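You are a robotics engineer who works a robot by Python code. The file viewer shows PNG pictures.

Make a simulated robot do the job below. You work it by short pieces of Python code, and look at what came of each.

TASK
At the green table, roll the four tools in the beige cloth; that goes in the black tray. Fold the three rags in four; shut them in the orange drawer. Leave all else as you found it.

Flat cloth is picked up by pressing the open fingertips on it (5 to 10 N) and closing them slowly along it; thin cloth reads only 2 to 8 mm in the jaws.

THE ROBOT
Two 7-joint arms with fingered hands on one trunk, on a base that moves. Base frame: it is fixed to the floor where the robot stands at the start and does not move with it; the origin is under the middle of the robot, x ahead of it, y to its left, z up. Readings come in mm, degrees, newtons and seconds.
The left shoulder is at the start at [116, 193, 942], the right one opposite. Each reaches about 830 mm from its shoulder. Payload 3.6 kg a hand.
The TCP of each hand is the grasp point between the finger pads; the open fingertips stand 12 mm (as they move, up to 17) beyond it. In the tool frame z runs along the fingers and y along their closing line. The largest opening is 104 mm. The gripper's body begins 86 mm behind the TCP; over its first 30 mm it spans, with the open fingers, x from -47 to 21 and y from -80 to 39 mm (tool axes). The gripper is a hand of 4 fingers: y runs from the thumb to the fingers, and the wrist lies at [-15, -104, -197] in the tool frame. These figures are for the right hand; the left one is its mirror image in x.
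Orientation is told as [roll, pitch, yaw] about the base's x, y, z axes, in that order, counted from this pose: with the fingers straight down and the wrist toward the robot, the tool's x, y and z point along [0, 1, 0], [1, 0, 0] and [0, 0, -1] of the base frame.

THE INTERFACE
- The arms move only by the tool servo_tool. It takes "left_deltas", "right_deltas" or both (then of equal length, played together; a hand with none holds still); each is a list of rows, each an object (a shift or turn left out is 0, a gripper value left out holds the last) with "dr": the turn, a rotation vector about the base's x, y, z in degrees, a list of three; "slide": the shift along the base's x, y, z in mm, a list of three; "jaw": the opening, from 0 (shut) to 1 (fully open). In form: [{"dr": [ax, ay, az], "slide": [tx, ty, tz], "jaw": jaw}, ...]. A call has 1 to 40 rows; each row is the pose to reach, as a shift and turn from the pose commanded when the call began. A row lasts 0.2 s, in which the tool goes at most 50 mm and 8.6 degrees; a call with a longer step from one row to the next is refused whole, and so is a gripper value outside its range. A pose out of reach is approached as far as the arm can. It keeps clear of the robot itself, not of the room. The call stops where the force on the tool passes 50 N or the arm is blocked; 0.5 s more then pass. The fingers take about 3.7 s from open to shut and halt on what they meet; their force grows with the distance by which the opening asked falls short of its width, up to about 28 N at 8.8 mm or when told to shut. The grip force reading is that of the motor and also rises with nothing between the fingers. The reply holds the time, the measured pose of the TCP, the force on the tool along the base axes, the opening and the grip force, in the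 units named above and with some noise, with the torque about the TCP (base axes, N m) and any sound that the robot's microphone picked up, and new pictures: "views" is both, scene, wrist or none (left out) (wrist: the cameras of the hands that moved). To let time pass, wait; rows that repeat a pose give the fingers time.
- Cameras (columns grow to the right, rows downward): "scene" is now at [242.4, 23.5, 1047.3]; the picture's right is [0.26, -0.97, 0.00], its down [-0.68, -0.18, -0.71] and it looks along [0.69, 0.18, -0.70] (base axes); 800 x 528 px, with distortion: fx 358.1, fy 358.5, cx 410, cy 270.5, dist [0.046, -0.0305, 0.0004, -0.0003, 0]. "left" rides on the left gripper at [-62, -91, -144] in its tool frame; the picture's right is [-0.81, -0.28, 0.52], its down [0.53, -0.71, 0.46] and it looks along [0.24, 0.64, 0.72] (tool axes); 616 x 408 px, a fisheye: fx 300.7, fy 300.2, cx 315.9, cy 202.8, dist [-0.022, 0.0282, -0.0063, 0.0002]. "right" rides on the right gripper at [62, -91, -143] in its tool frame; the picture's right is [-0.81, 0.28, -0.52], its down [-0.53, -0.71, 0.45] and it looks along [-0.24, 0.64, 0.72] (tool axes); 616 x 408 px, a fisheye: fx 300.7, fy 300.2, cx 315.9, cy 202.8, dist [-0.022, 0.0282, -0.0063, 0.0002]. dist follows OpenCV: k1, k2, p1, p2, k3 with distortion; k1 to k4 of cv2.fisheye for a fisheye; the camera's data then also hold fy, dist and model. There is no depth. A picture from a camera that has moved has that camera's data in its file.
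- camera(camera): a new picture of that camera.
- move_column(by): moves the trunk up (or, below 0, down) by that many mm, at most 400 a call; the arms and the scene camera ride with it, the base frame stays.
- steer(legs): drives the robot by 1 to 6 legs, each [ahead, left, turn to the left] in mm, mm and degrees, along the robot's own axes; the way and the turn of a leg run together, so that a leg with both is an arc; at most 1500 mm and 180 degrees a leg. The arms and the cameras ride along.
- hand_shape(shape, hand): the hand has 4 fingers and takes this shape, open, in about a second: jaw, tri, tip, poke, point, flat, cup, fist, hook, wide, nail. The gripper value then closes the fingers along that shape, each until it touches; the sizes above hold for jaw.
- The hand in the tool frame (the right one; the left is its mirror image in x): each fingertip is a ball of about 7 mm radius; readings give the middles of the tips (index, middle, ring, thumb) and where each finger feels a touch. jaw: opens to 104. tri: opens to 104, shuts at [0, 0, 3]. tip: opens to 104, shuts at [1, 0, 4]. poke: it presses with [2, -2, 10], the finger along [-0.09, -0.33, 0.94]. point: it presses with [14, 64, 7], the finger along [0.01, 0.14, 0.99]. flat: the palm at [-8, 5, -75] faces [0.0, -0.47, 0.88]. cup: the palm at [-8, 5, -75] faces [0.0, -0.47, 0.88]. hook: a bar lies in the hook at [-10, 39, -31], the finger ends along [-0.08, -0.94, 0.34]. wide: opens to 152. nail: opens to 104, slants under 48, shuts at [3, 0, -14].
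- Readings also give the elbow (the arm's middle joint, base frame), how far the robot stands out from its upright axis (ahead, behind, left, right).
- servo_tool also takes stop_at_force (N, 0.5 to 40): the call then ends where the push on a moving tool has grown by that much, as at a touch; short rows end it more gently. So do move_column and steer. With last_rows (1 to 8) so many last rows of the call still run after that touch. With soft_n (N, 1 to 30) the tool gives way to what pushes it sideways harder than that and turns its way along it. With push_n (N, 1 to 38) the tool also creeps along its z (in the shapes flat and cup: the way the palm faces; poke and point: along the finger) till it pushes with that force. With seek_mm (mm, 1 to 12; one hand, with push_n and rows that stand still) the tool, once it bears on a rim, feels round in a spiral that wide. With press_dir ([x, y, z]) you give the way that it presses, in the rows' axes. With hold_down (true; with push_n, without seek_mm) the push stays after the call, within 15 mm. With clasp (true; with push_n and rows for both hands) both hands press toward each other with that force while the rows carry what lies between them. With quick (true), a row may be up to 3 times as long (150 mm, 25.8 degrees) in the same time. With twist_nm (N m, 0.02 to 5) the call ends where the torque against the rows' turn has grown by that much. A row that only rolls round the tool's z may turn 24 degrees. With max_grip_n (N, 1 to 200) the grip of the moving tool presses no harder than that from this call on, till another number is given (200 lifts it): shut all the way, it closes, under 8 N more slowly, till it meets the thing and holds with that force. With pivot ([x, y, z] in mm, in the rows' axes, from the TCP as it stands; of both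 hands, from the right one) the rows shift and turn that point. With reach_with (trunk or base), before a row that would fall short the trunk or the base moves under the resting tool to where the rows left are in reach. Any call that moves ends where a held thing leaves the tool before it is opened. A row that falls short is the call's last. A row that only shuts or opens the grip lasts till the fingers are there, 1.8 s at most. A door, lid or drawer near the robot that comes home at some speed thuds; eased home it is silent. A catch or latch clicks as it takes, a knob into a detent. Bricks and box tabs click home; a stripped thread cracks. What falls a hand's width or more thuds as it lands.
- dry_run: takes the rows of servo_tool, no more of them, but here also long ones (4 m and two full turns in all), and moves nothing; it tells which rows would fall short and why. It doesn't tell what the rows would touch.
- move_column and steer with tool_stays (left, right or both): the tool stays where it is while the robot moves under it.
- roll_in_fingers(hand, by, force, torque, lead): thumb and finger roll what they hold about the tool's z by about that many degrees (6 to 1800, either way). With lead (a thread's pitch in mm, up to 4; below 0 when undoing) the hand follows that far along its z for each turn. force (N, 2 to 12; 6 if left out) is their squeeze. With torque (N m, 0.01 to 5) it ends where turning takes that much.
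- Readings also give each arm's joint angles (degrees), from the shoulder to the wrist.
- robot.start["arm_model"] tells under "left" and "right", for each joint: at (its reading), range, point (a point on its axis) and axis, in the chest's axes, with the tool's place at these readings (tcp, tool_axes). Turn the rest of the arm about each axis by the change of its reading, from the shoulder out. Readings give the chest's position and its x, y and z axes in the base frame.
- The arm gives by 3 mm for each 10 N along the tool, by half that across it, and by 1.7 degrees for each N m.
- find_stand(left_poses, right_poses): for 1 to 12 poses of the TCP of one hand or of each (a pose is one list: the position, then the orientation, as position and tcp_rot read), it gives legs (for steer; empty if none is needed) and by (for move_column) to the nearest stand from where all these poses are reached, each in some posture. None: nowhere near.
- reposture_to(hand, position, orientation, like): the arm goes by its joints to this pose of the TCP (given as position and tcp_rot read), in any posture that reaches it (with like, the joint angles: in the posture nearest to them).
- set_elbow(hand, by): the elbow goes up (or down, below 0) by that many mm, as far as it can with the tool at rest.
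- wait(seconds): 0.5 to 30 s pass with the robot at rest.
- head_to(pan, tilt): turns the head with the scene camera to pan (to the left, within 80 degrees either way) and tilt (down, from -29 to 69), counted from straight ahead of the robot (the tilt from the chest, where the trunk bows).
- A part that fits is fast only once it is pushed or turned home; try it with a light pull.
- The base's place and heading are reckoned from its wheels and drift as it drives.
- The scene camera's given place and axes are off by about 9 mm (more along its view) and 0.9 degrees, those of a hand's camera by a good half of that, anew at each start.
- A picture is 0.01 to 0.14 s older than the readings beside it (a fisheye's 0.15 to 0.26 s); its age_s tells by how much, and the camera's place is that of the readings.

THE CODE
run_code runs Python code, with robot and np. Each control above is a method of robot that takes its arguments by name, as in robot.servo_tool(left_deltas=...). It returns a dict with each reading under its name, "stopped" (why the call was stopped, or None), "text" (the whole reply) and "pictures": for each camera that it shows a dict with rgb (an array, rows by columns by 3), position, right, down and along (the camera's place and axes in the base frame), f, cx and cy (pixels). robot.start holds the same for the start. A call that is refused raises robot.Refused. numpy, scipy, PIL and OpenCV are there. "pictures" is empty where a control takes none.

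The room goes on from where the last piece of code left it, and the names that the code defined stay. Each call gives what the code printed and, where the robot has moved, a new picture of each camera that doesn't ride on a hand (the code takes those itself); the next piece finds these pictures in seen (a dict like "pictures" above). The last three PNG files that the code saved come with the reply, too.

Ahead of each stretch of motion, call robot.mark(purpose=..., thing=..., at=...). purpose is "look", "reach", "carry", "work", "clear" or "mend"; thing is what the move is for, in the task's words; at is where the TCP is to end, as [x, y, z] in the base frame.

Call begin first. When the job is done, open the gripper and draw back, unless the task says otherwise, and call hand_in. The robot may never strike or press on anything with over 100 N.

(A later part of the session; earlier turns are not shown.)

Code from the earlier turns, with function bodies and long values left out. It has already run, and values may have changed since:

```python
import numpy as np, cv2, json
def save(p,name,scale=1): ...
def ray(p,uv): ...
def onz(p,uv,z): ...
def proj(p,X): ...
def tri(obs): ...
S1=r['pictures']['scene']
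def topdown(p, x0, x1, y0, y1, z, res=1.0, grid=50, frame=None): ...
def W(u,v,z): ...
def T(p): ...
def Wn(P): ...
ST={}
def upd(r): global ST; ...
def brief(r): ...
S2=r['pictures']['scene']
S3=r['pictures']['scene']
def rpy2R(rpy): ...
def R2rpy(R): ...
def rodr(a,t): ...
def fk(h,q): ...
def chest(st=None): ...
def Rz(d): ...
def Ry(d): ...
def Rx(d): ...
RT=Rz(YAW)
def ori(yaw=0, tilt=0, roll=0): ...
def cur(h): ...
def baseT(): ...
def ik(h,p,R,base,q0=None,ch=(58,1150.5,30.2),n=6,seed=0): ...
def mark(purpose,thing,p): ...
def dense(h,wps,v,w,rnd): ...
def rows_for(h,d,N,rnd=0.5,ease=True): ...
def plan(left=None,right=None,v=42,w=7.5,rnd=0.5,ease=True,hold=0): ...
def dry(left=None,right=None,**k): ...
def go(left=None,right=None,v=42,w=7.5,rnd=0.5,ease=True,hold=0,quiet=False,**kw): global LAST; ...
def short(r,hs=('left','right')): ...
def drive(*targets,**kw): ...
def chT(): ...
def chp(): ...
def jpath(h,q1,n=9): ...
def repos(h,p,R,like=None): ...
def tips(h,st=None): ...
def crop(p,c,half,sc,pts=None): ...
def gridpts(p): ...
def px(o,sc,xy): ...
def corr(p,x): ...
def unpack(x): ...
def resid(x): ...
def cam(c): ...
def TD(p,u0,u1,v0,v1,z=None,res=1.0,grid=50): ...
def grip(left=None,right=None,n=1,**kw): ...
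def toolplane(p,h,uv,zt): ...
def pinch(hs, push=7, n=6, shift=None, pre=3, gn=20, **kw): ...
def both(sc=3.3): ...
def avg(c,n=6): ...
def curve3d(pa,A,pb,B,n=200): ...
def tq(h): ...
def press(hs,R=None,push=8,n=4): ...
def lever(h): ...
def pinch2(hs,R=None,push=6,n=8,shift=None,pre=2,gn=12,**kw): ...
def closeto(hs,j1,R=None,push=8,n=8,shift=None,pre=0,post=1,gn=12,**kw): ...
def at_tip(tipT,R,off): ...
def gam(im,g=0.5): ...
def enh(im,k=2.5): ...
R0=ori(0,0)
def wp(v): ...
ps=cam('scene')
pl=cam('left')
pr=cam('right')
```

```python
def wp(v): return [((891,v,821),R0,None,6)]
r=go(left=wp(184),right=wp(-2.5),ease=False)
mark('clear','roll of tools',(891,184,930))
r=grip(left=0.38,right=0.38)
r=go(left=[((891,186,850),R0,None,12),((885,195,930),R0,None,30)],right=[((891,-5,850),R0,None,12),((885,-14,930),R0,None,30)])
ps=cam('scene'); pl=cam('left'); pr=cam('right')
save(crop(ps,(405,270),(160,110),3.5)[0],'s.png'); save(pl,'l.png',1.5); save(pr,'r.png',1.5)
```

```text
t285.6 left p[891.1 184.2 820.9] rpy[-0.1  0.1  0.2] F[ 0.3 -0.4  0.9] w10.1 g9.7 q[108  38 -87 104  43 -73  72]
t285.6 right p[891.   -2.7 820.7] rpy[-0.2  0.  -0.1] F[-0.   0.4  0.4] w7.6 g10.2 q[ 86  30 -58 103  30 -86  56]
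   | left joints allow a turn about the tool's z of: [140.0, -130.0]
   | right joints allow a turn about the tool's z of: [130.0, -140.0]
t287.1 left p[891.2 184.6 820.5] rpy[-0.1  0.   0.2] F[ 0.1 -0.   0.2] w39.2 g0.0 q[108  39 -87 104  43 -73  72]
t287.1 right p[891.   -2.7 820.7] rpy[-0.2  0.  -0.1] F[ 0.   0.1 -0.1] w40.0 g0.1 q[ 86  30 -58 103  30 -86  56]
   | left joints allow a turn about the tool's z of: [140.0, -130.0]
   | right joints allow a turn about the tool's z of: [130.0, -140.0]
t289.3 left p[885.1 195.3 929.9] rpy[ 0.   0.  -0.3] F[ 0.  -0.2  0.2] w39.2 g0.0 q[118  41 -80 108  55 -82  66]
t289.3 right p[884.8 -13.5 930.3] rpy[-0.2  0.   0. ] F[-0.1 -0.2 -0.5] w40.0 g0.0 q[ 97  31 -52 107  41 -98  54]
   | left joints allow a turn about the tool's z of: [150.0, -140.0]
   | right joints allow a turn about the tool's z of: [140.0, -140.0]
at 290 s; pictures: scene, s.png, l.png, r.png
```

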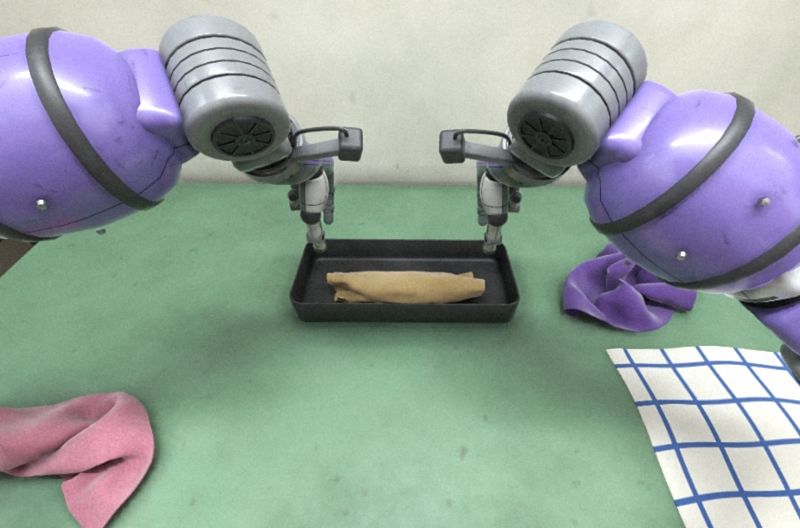

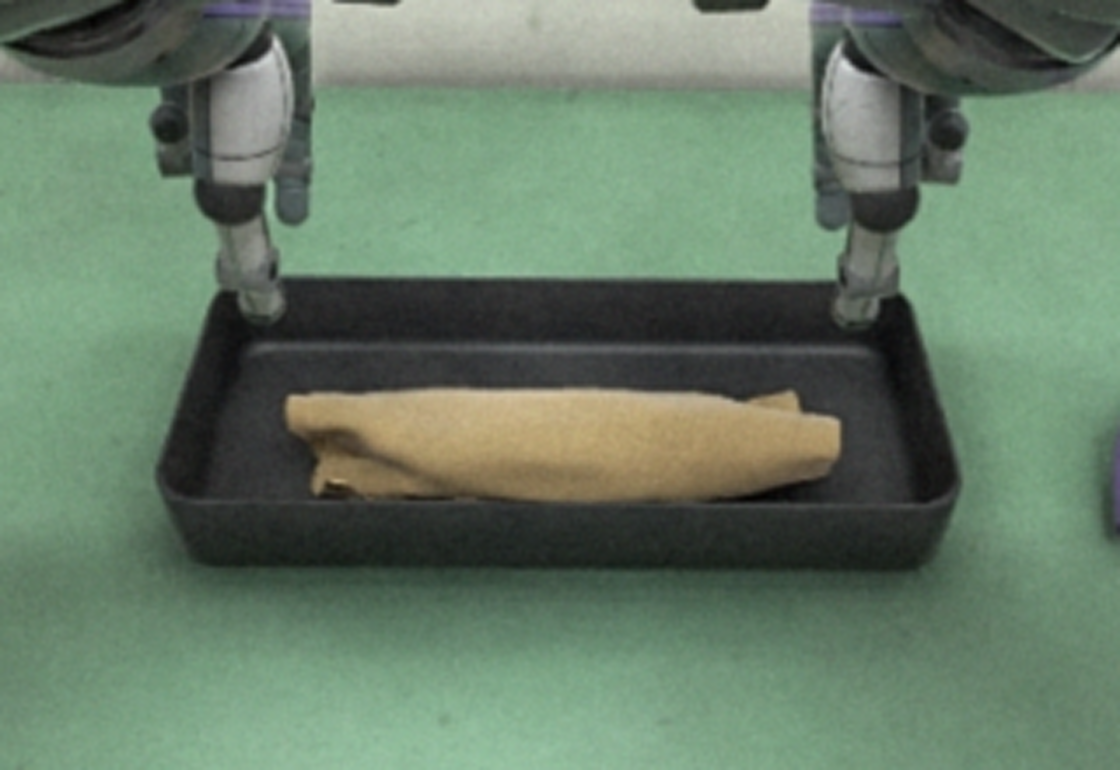

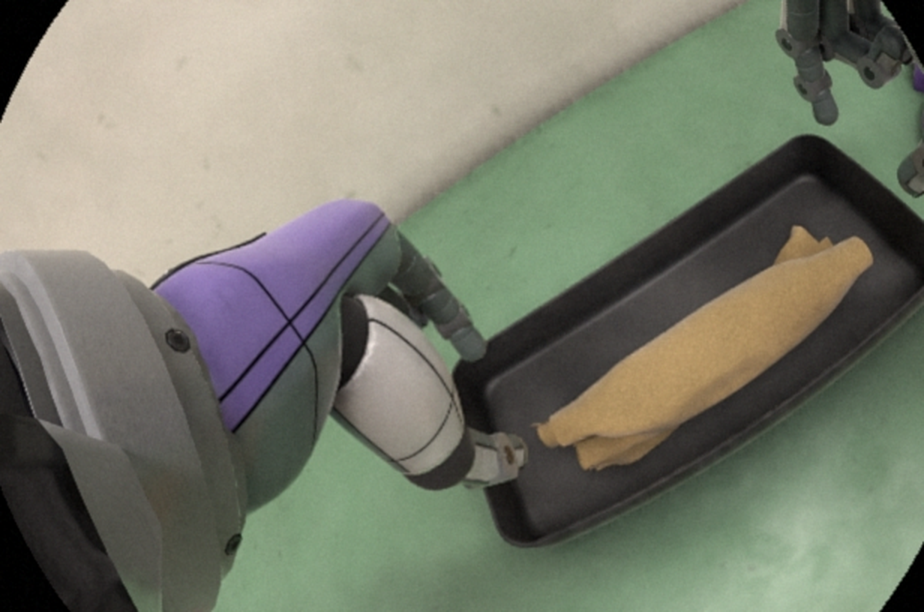

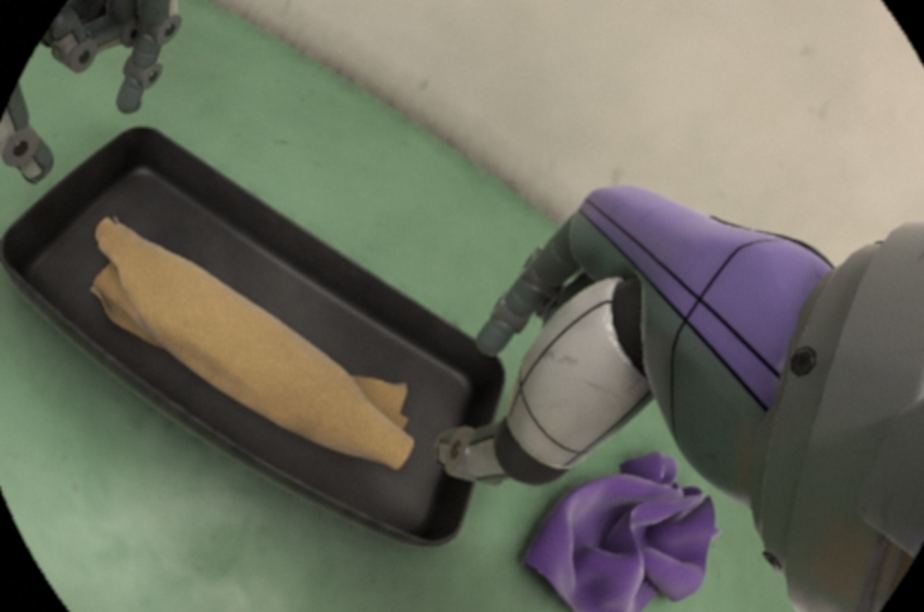

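```python
print({k:v for k,v in ST.items() if not k.startswith(('left','right'))})
print(T(ps['position']))
pics=[(k,v) for k,v in globals().items() if isinstance(v,dict) and 'rgb' in v and 'position' in v]
for k,v in pics:
    if v['rgb'].shape[1]==800: print(k,T(v['position']).round(0),(RT.T@np.array(v['along'])).round(2))
save(robot.start['pictures']['scene'],'a.png',1.4)
```

```text
{'stopped': None, 't': 289.3, 'trunk travel left (down, up)': [-335.0, 201.0], 'robot x, y, heading': [258.6, 185.4, 20.3], 'stands out': [630.0, 280.0, 440.0, 410.0], 'chest position': [316.1, 209.6, 1115.1], 'chest axes': [[0.7921, 0.2926, -0.5358], [-0.3465, 0.9381, 0.0], [0.5026, 0.1856, 0.8444]], 'head pan, tilt': [0.0, 44.9]}
[ 517.94   84.67 1216.26]
s [ 235.  -63. 1047.] [ 0.71 -0.07 -0.7 ]
S0 [ 235.  -63. 1047.] [ 0.71 -0.07 -0.7 ]
S1 [ 228.   -7. 1055.] [ 0.67  0.38 -0.64]
S2 [ 182.    2. 1236.] [ 0.57  0.01 -0.82]
S3 [ 163.    1. 1220.] [ 0.36  0.   -0.93]
S4 [ 539. -224. 1256.] [ 0.74 -0.07 -0.67]
S5 [ 539. -224. 1257.] [ 0.74 -0.07 -0.67]
S4c [ 551. -226. 1259.] [ 0.75 -0.08 -0.66]
S3c [ 174.    1. 1216.] [ 0.37  0.   -0.93]
S2c [ 194.    1. 1236.] [ 0.58  0.   -0.81]
S6 [ 277.   15. 1217.] [ 0.72  0.   -0.7 ]
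S7 [ 277.   15. 1217.] [ 0.72  0.   -0.7 ]
S8 [ 510. -571. 1217.] [ 0.63 -0.35 -0.7 ]
S9 [ 284.   17. 1217.] [ 0.72 -0.   -0.7 ]
S10 [ 285.   17. 1216.] [ 0.72 -0.   -0.7 ]
s_ [ 518.   85. 1215.] [ 0.72 -0.   -0.7 ]
ps [ 518.   85. 1216.] [ 0.72 -0.   -0.7 ]
at 290 s; pictures: a.png
```

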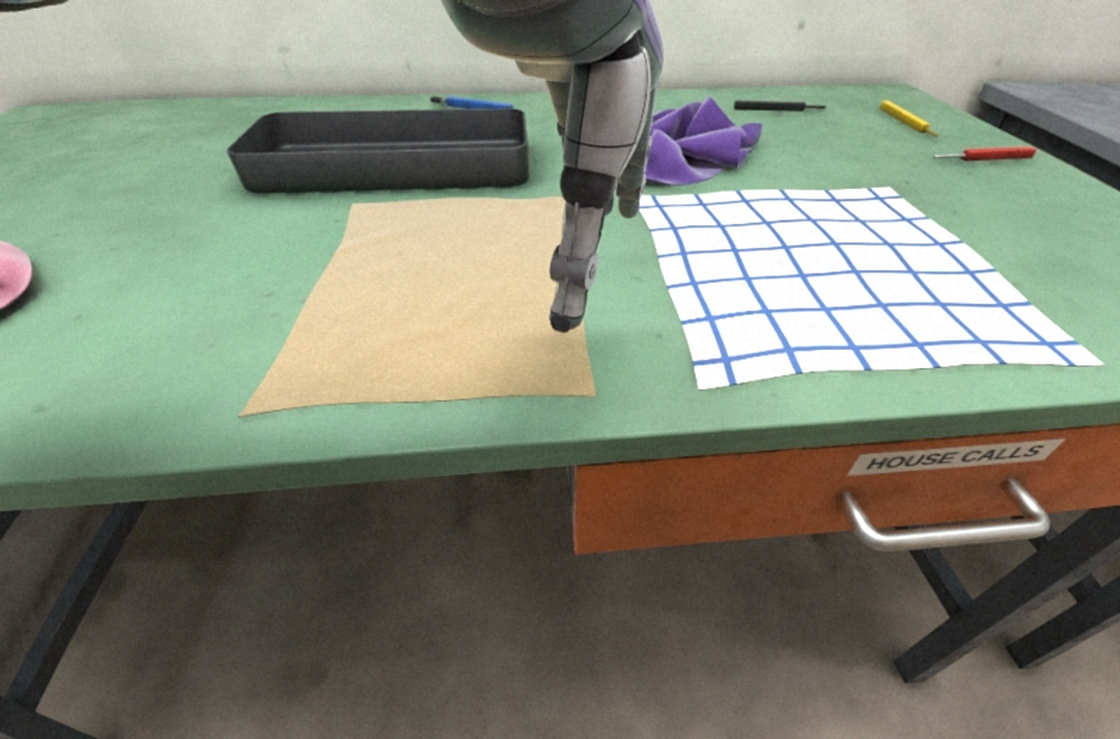

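```python
save(S1,'a.png',1.4); save(S2,'b.png',1.4); save(S3,'c.png',1.4)
```

```text
at 290 s; pictures: a.png, b.png, c.png
```

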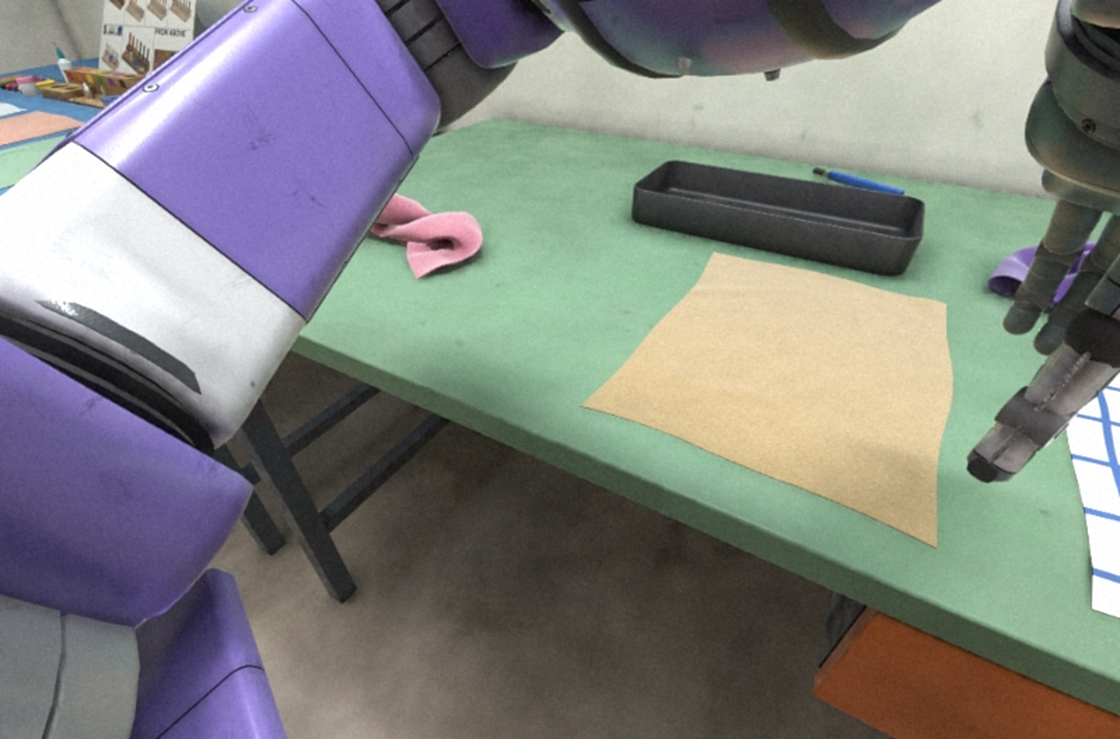

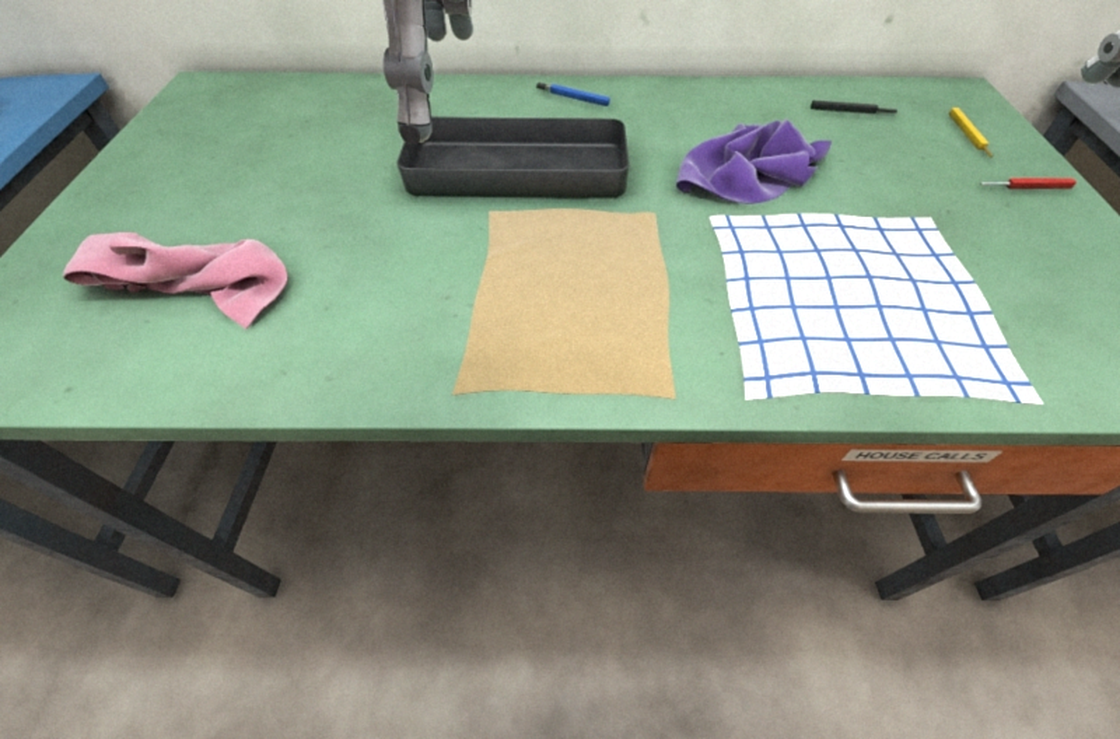

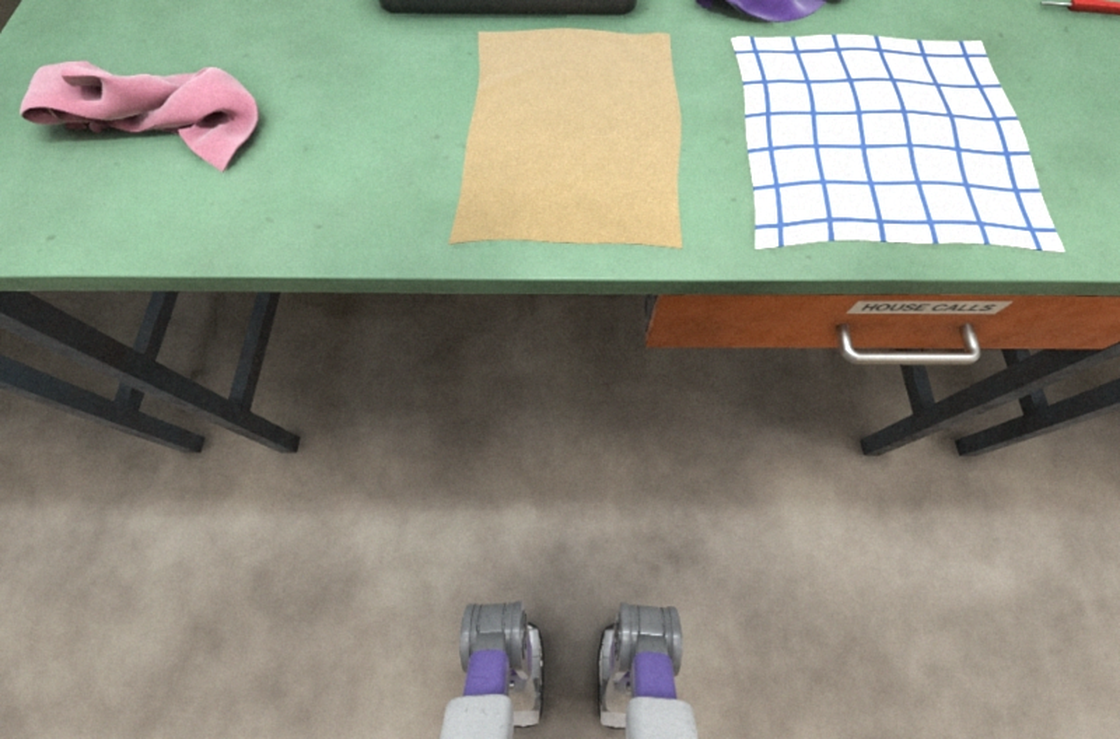

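```python
mark('reach','pink rag',(650,600,930))
r=drive((70,490,0))
ps=cam('scene'); pl=cam('left'); pr=cam('right')
save(crop(ps,(405,290),(160,110),3.5)[0],'s.png'); save(pl,'l.png',1.8); save(pr,'r.png',1.8)
```

```text
base [ 72.12 492.43   0.4 ]
t293.7 left p[646.4 606.1 930. ] rpy[0.  0.  0.1] F[0.  0.1 0.1] w39.2 g0.0 q[118  41 -80 108  55 -82  67]
t293.7 right p[648.  397.1 929.9] rpy[0.2 0.  0.9] F[-0.2 -0.2  0. ] w40.0 g0.1 q[ 97  32 -52 107  41 -98  53]
at 294 s; pictures: scene, s.png, l.png, r.png
```

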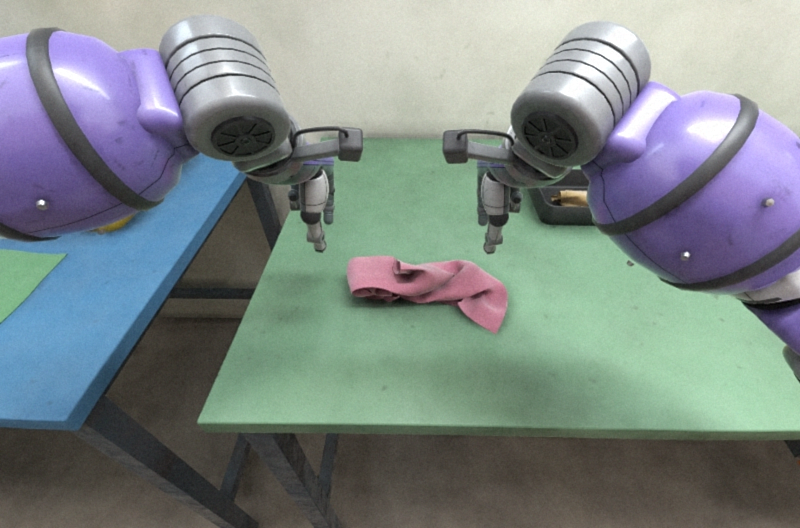

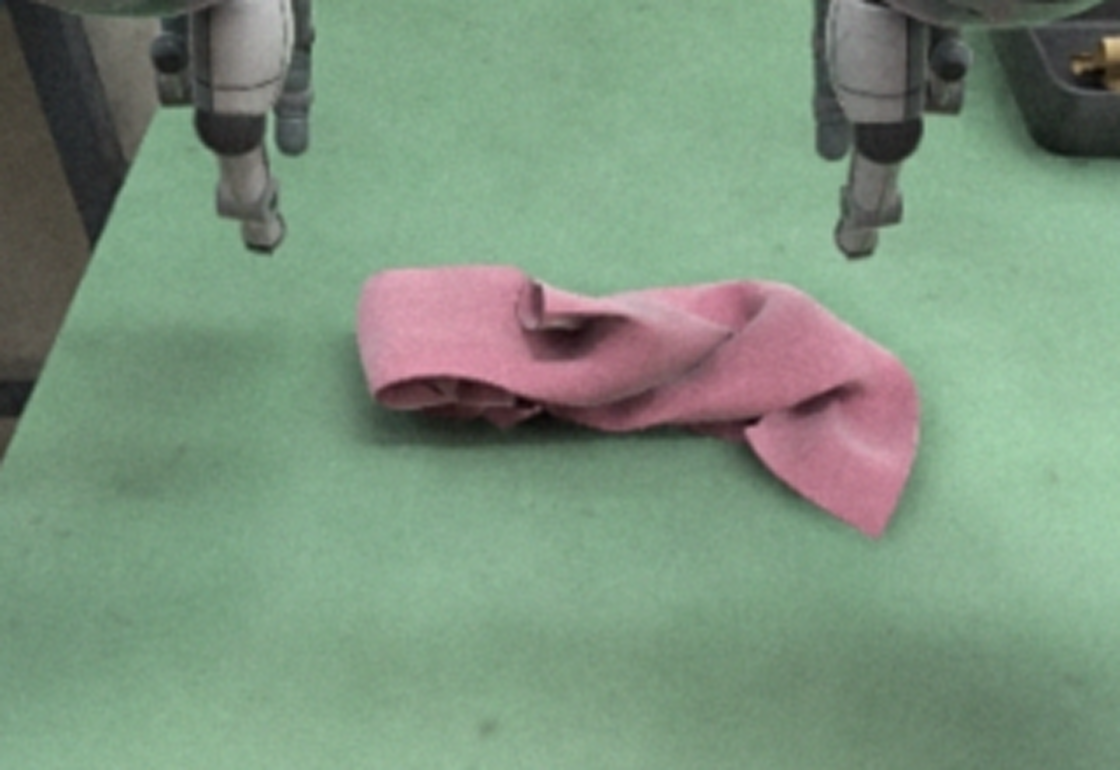

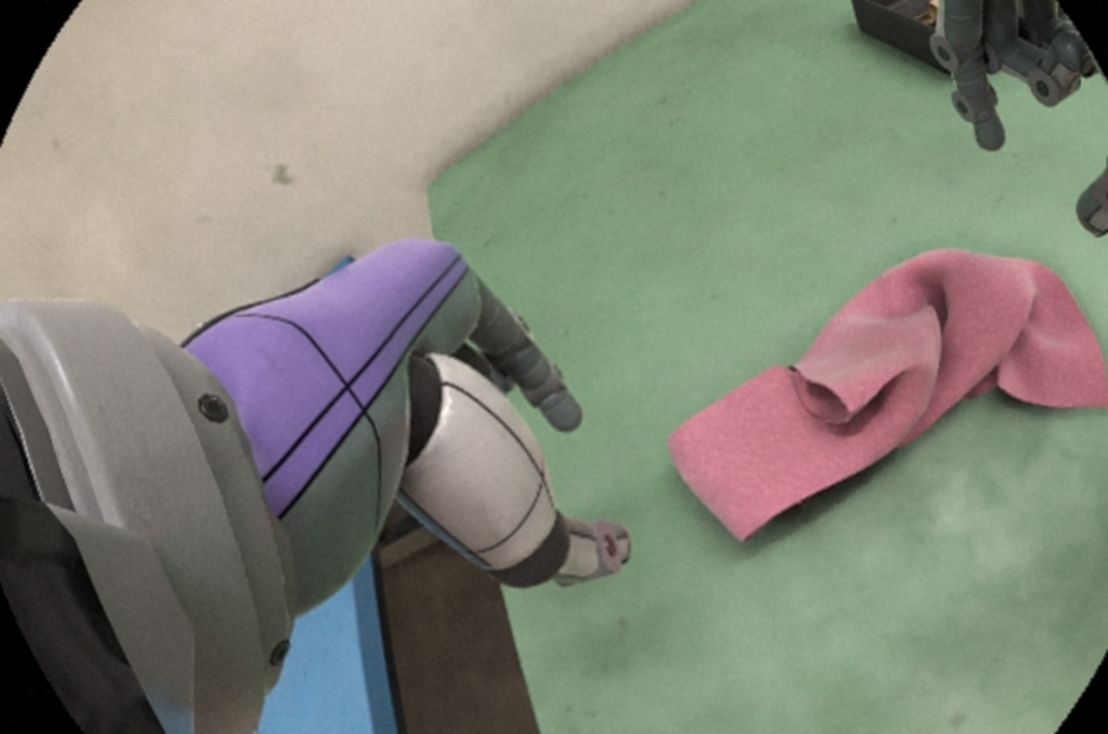

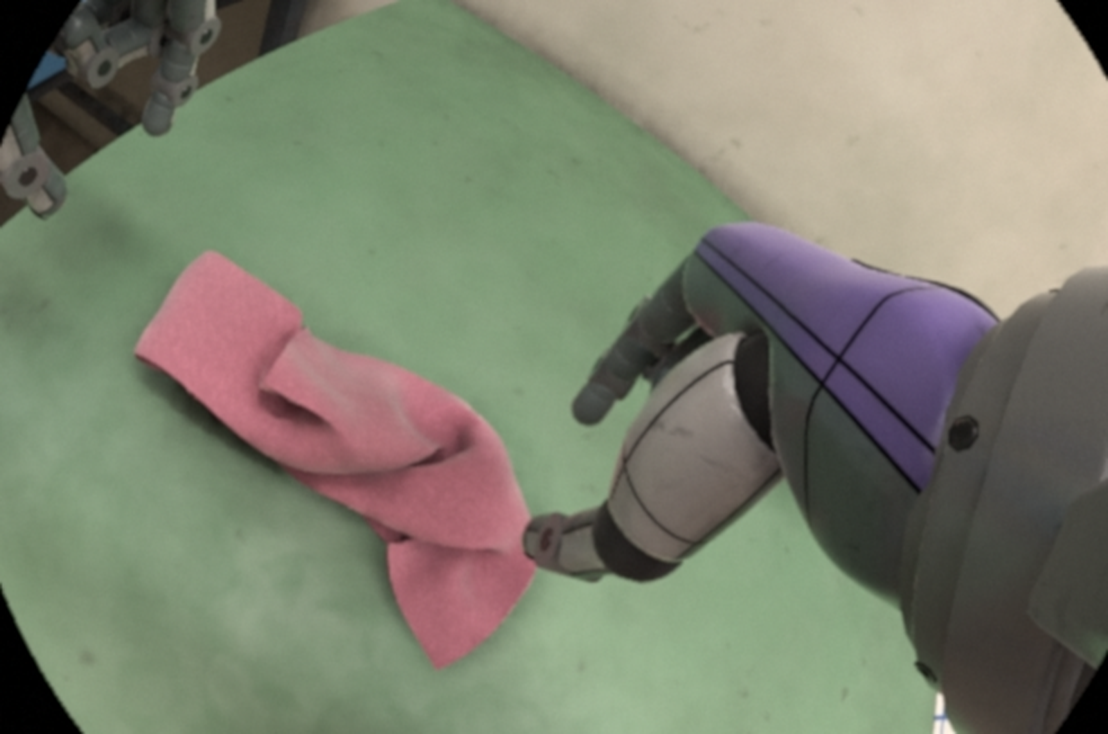

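```python
ps=avg('scene',8); pl=avg('left',8); pr=avg('right',8)
a,oa=crop(ps,(420,285),(80,50),7); b,ob=crop(pl,(480,215),(80,55),7); c,oc=crop(pr,(185,225),(80,55),7)
print(oa,ob,oc)
save(a,'a.png');save(b,'b.png');save(c,'c.png')
```

```text
(340, 235) (400, 160) (105, 170)
at 294 s; pictures: a.png, b.png, c.png
```

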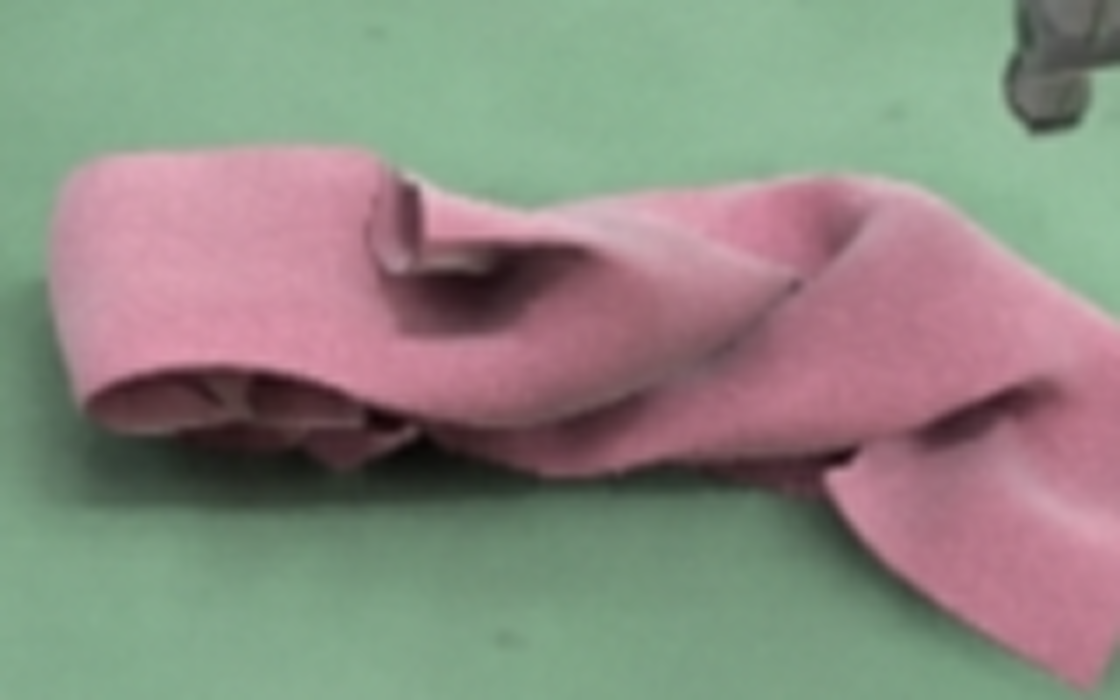

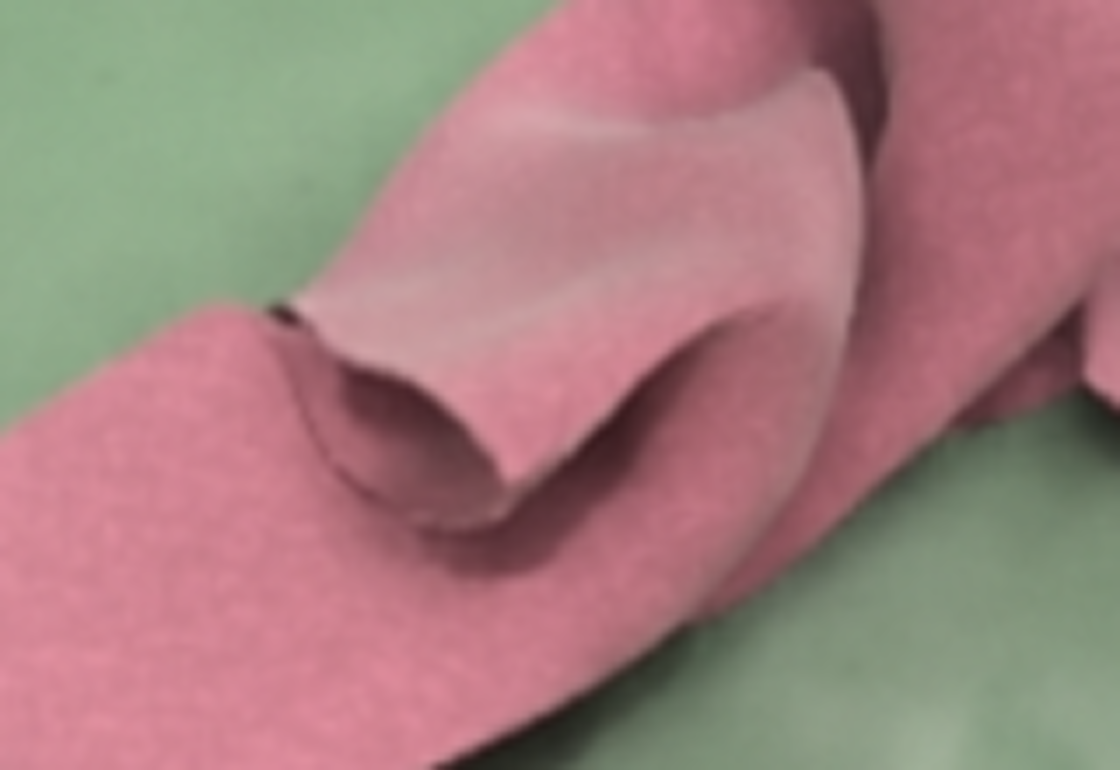

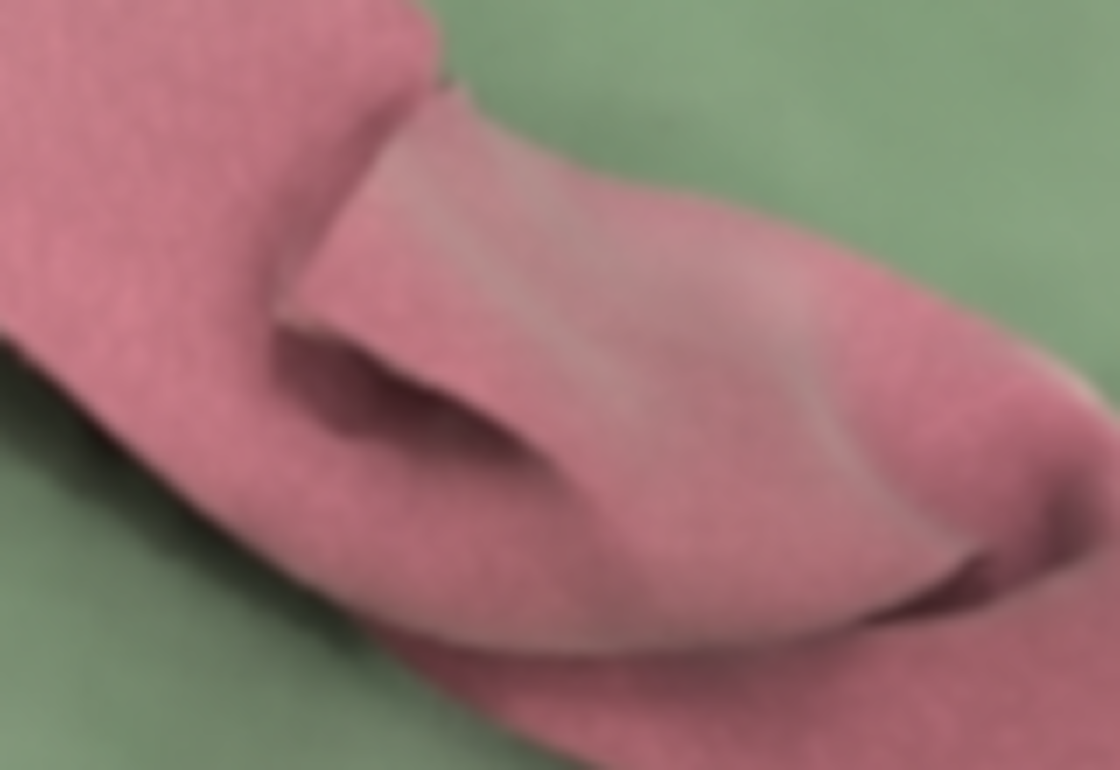

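```python
def t3(nm,*obs):
    X,e=tri(list(obs)); print(nm,T(X).round(1),e); return T(X)
t3('kink',(ps,px(oa,7,(425,240))),(pl,px(ob,7,(510,488))),(pr,px(oc,7,(278,312))))
t3('far',(ps,px(oa,7,(407,176))),(pl,px(ob,7,(295,303))),(pr,px(oc,7,(452,88))))
t3('foldend',(ps,px(oa,7,(800,282))),(pl,px(ob,7,(822,72))),(pr,px(oc,7,(980,550))))
t3('A',(ps,(340+1095/7-.5,235+690/7-.5)),(pr,(442/1.8,667/1.8)))
t3('A2',(ps,(340+828/7-.5,235+472/7-.5)),(pr,(390/1.8,543/1.8)),(pl,px(ob,7,(1085,375))))
t3('leftend',(ps,(340+82/7-.5,235+410/7-.5)),(pr,(136/1.8,352/1.8)),(pl,(745/1.8,541/1.8)))
save(TD(ps,520,800,320,700,z=815,res=0.4),'a.png')
save(TD(pl,520,800,320,700,z=815,res=0.4),'b.png')
save(TD(pr,520,800,320,700,z=815,res=0.4),'c.png')
```

```text
kink [637.9 509.2 869.8] [1.4, 1.3, 1.1]
far [684.9 514.9 844.9] [1.7, 0.6, 1.4]
foldend [688.1 424.3 810.2] [0.5, 0.9, 1.3]
A [582.9 371.9 799.9] [0.3, 0.3]
A2 [626.1 424.7 814.7] [1.6, 0.8, 0.8]
leftend [625.3 578.5 833.3] [0.8, 1.5, 0.7]
at 294 s; pictures: a.png, b.png, c.png
```

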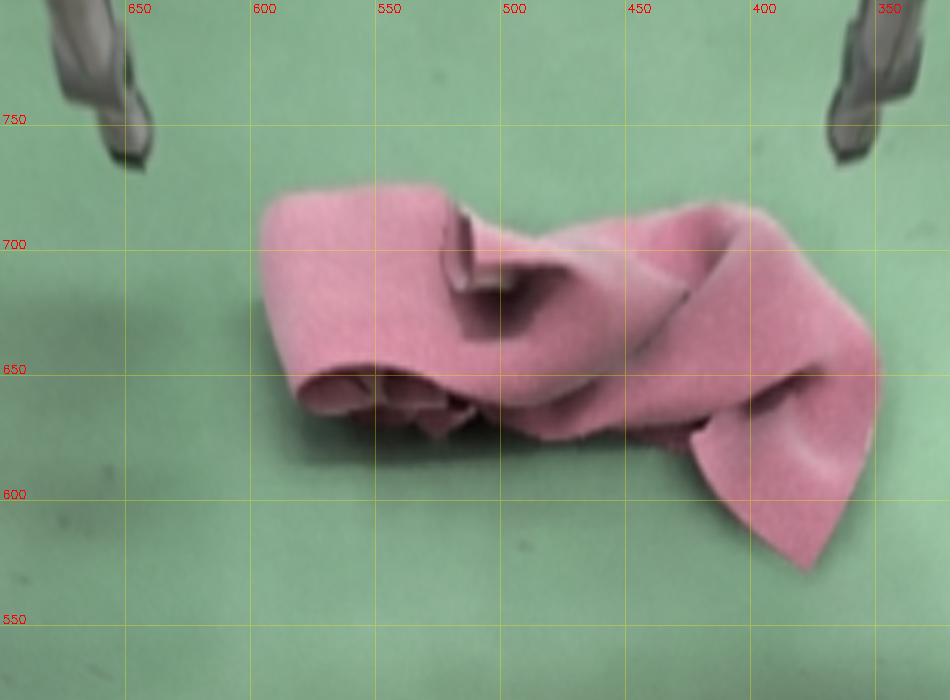

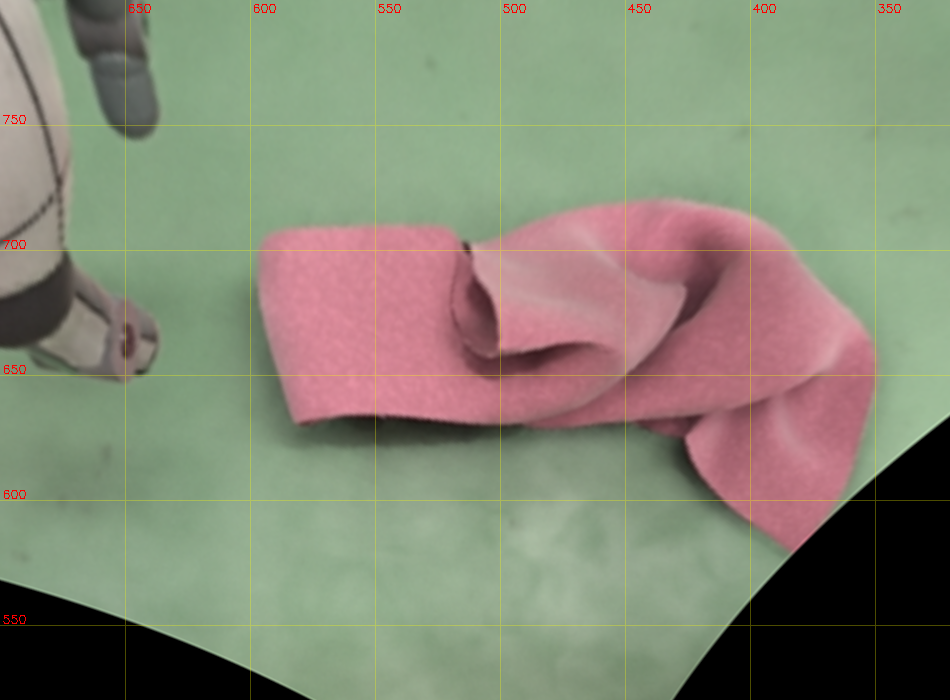

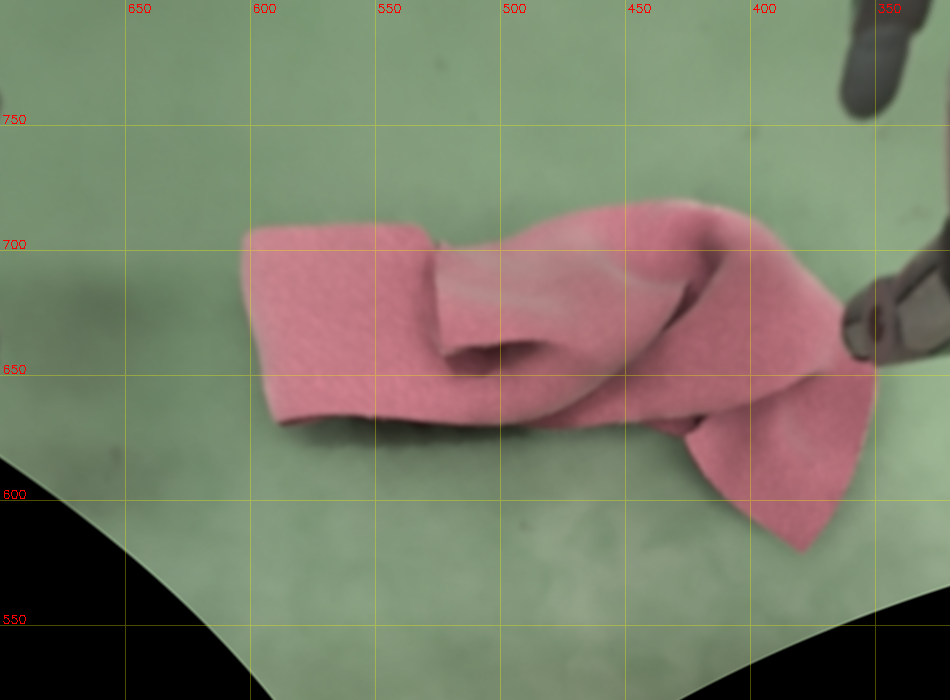

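```python
RA=ori(8,0)
mark('reach','corner of the pink rag',(617,377,815))
r=go(right=[((617,377,850),RA,0.385,35),((617,377,819),RA,0.385,14)])
press(['right'],R={'right':RA},push=6)
pr=cam('right'); ps=cam('scene')
save(crop(pr,(300,270),(130,110),4)[0],'a.png'); save(crop(ps,(470,300),(80,55),7)[0],'b.png')
```

```text
t295.3 right p[617.2 376.1 818.7] rpy[0. 0. 8.] F[ 0.2  0.2 -0.1] w40.0 g0.1 q[ 82  40 -56 113  35 -82  50]
   | right joints allow a turn about the tool's z of: [130.0, -200.0]
t296.7 right p[617.7 376.9 812.6] rpy[ 0.1 -0.1  8. ] F[-1.1 -0.6  7.7] w40.7 g0.1 q[ 81  40 -56 112  34 -81  50]
   | right joints allow a turn about the tool's z of: [50.0, -200.0]
right lever (array([  1.8, -17. ]), array([-0.4, -1.1, -7.7]))
at 297 s; pictures: scene, a.png, b.png
```

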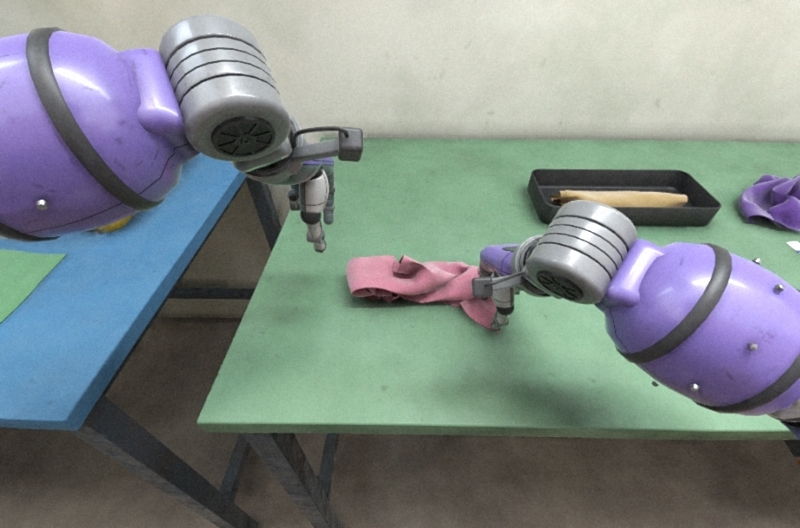

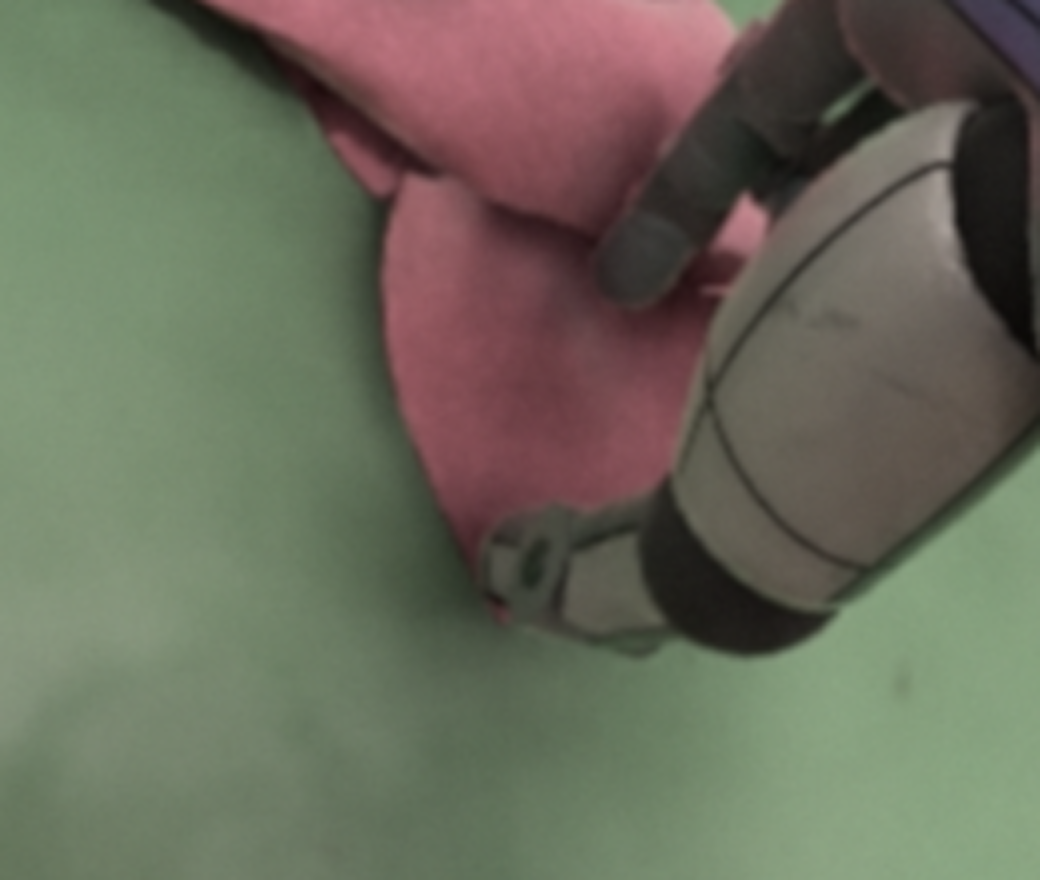

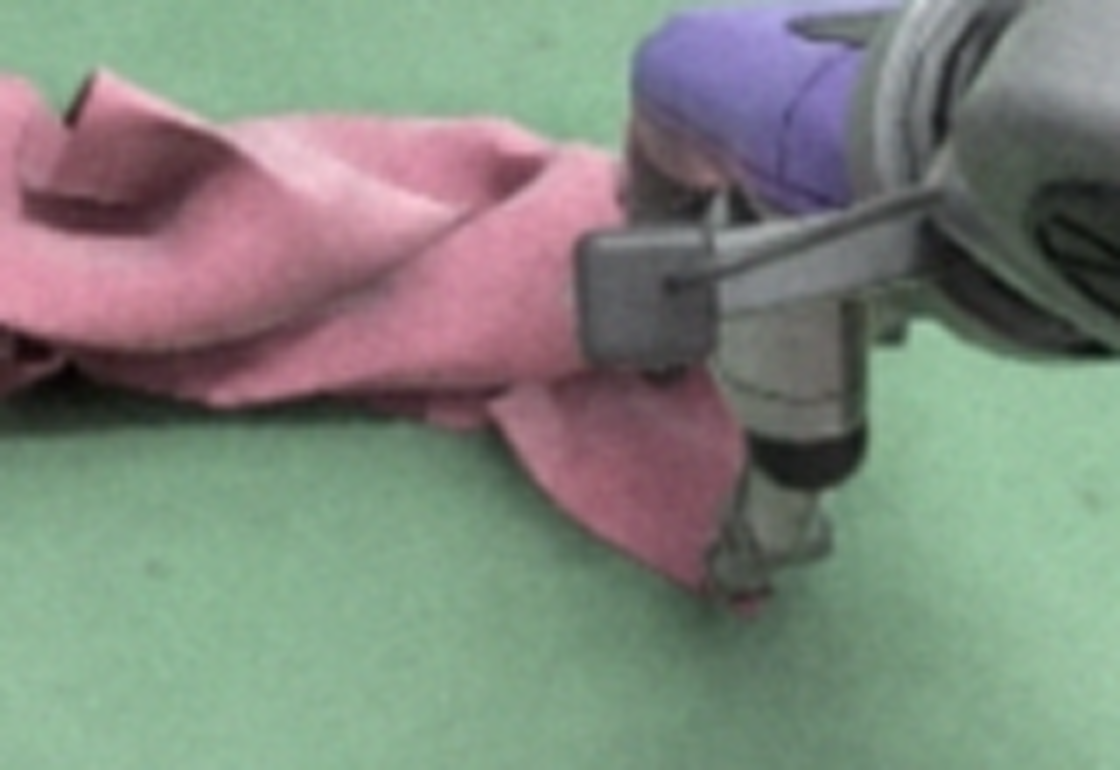

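```python
RA=ori(8,-0.6)
mark('work','pinch the corner of the pink rag',(630,379,813))
r=closeto(['right'],0.0,R={'right':RA},push=6,n=10,post=3,pre=1,gn=8,shift={'right':(12,2,0)})
p=cur('right')[0]
mark('work','lift the pink rag to shake it out',(640,430,1150))
r=go(right=[(p+[0,0,12],RA,None,5),(p+[0,0,40],RA,None,12)],ease=False)
pr=cam('right'); ps=cam('scene'); pl=cam('left')
save(crop(pr,(300,270),(130,110),4)[0],'a.png'); save(crop(ps,(450,280),(100,65),5.5)[0],'b.png')
```

```text
t299.9 right p[629.  378.7 811.8] rpy[-0.1  0.6  8.1] F[-1.4 -1.2  6.7] w8.6 g8.1 q[ 82  39 -56 109  35 -81  48]
   | right_touch: [[4.9, 9.6, 11.3], -, -, -]
   | right joints allow a turn about the tool's z of: [130.0, -190.0]
right tips [[1.7, 7.2, 3.1], [-8.0, -3.3, -59.5], [-24.9, -3.3, -66.0], [1.5, -6.5, 2.3]] lever (array([0.3, 2. ]), array([-1. , -1.6, -6.7]))
t301.4 right p[629.1 378.6 849. ] rpy[-0.2  0.7  8.1] F[ 0.3 -0.  -0.2] w7.2 g8.3 q[ 86  38 -54 111  39 -86  48]
   | right joints allow a turn about the tool's z of: [150.0, -190.0]
at 304 s; pictures: scene, a.png, b.png
```

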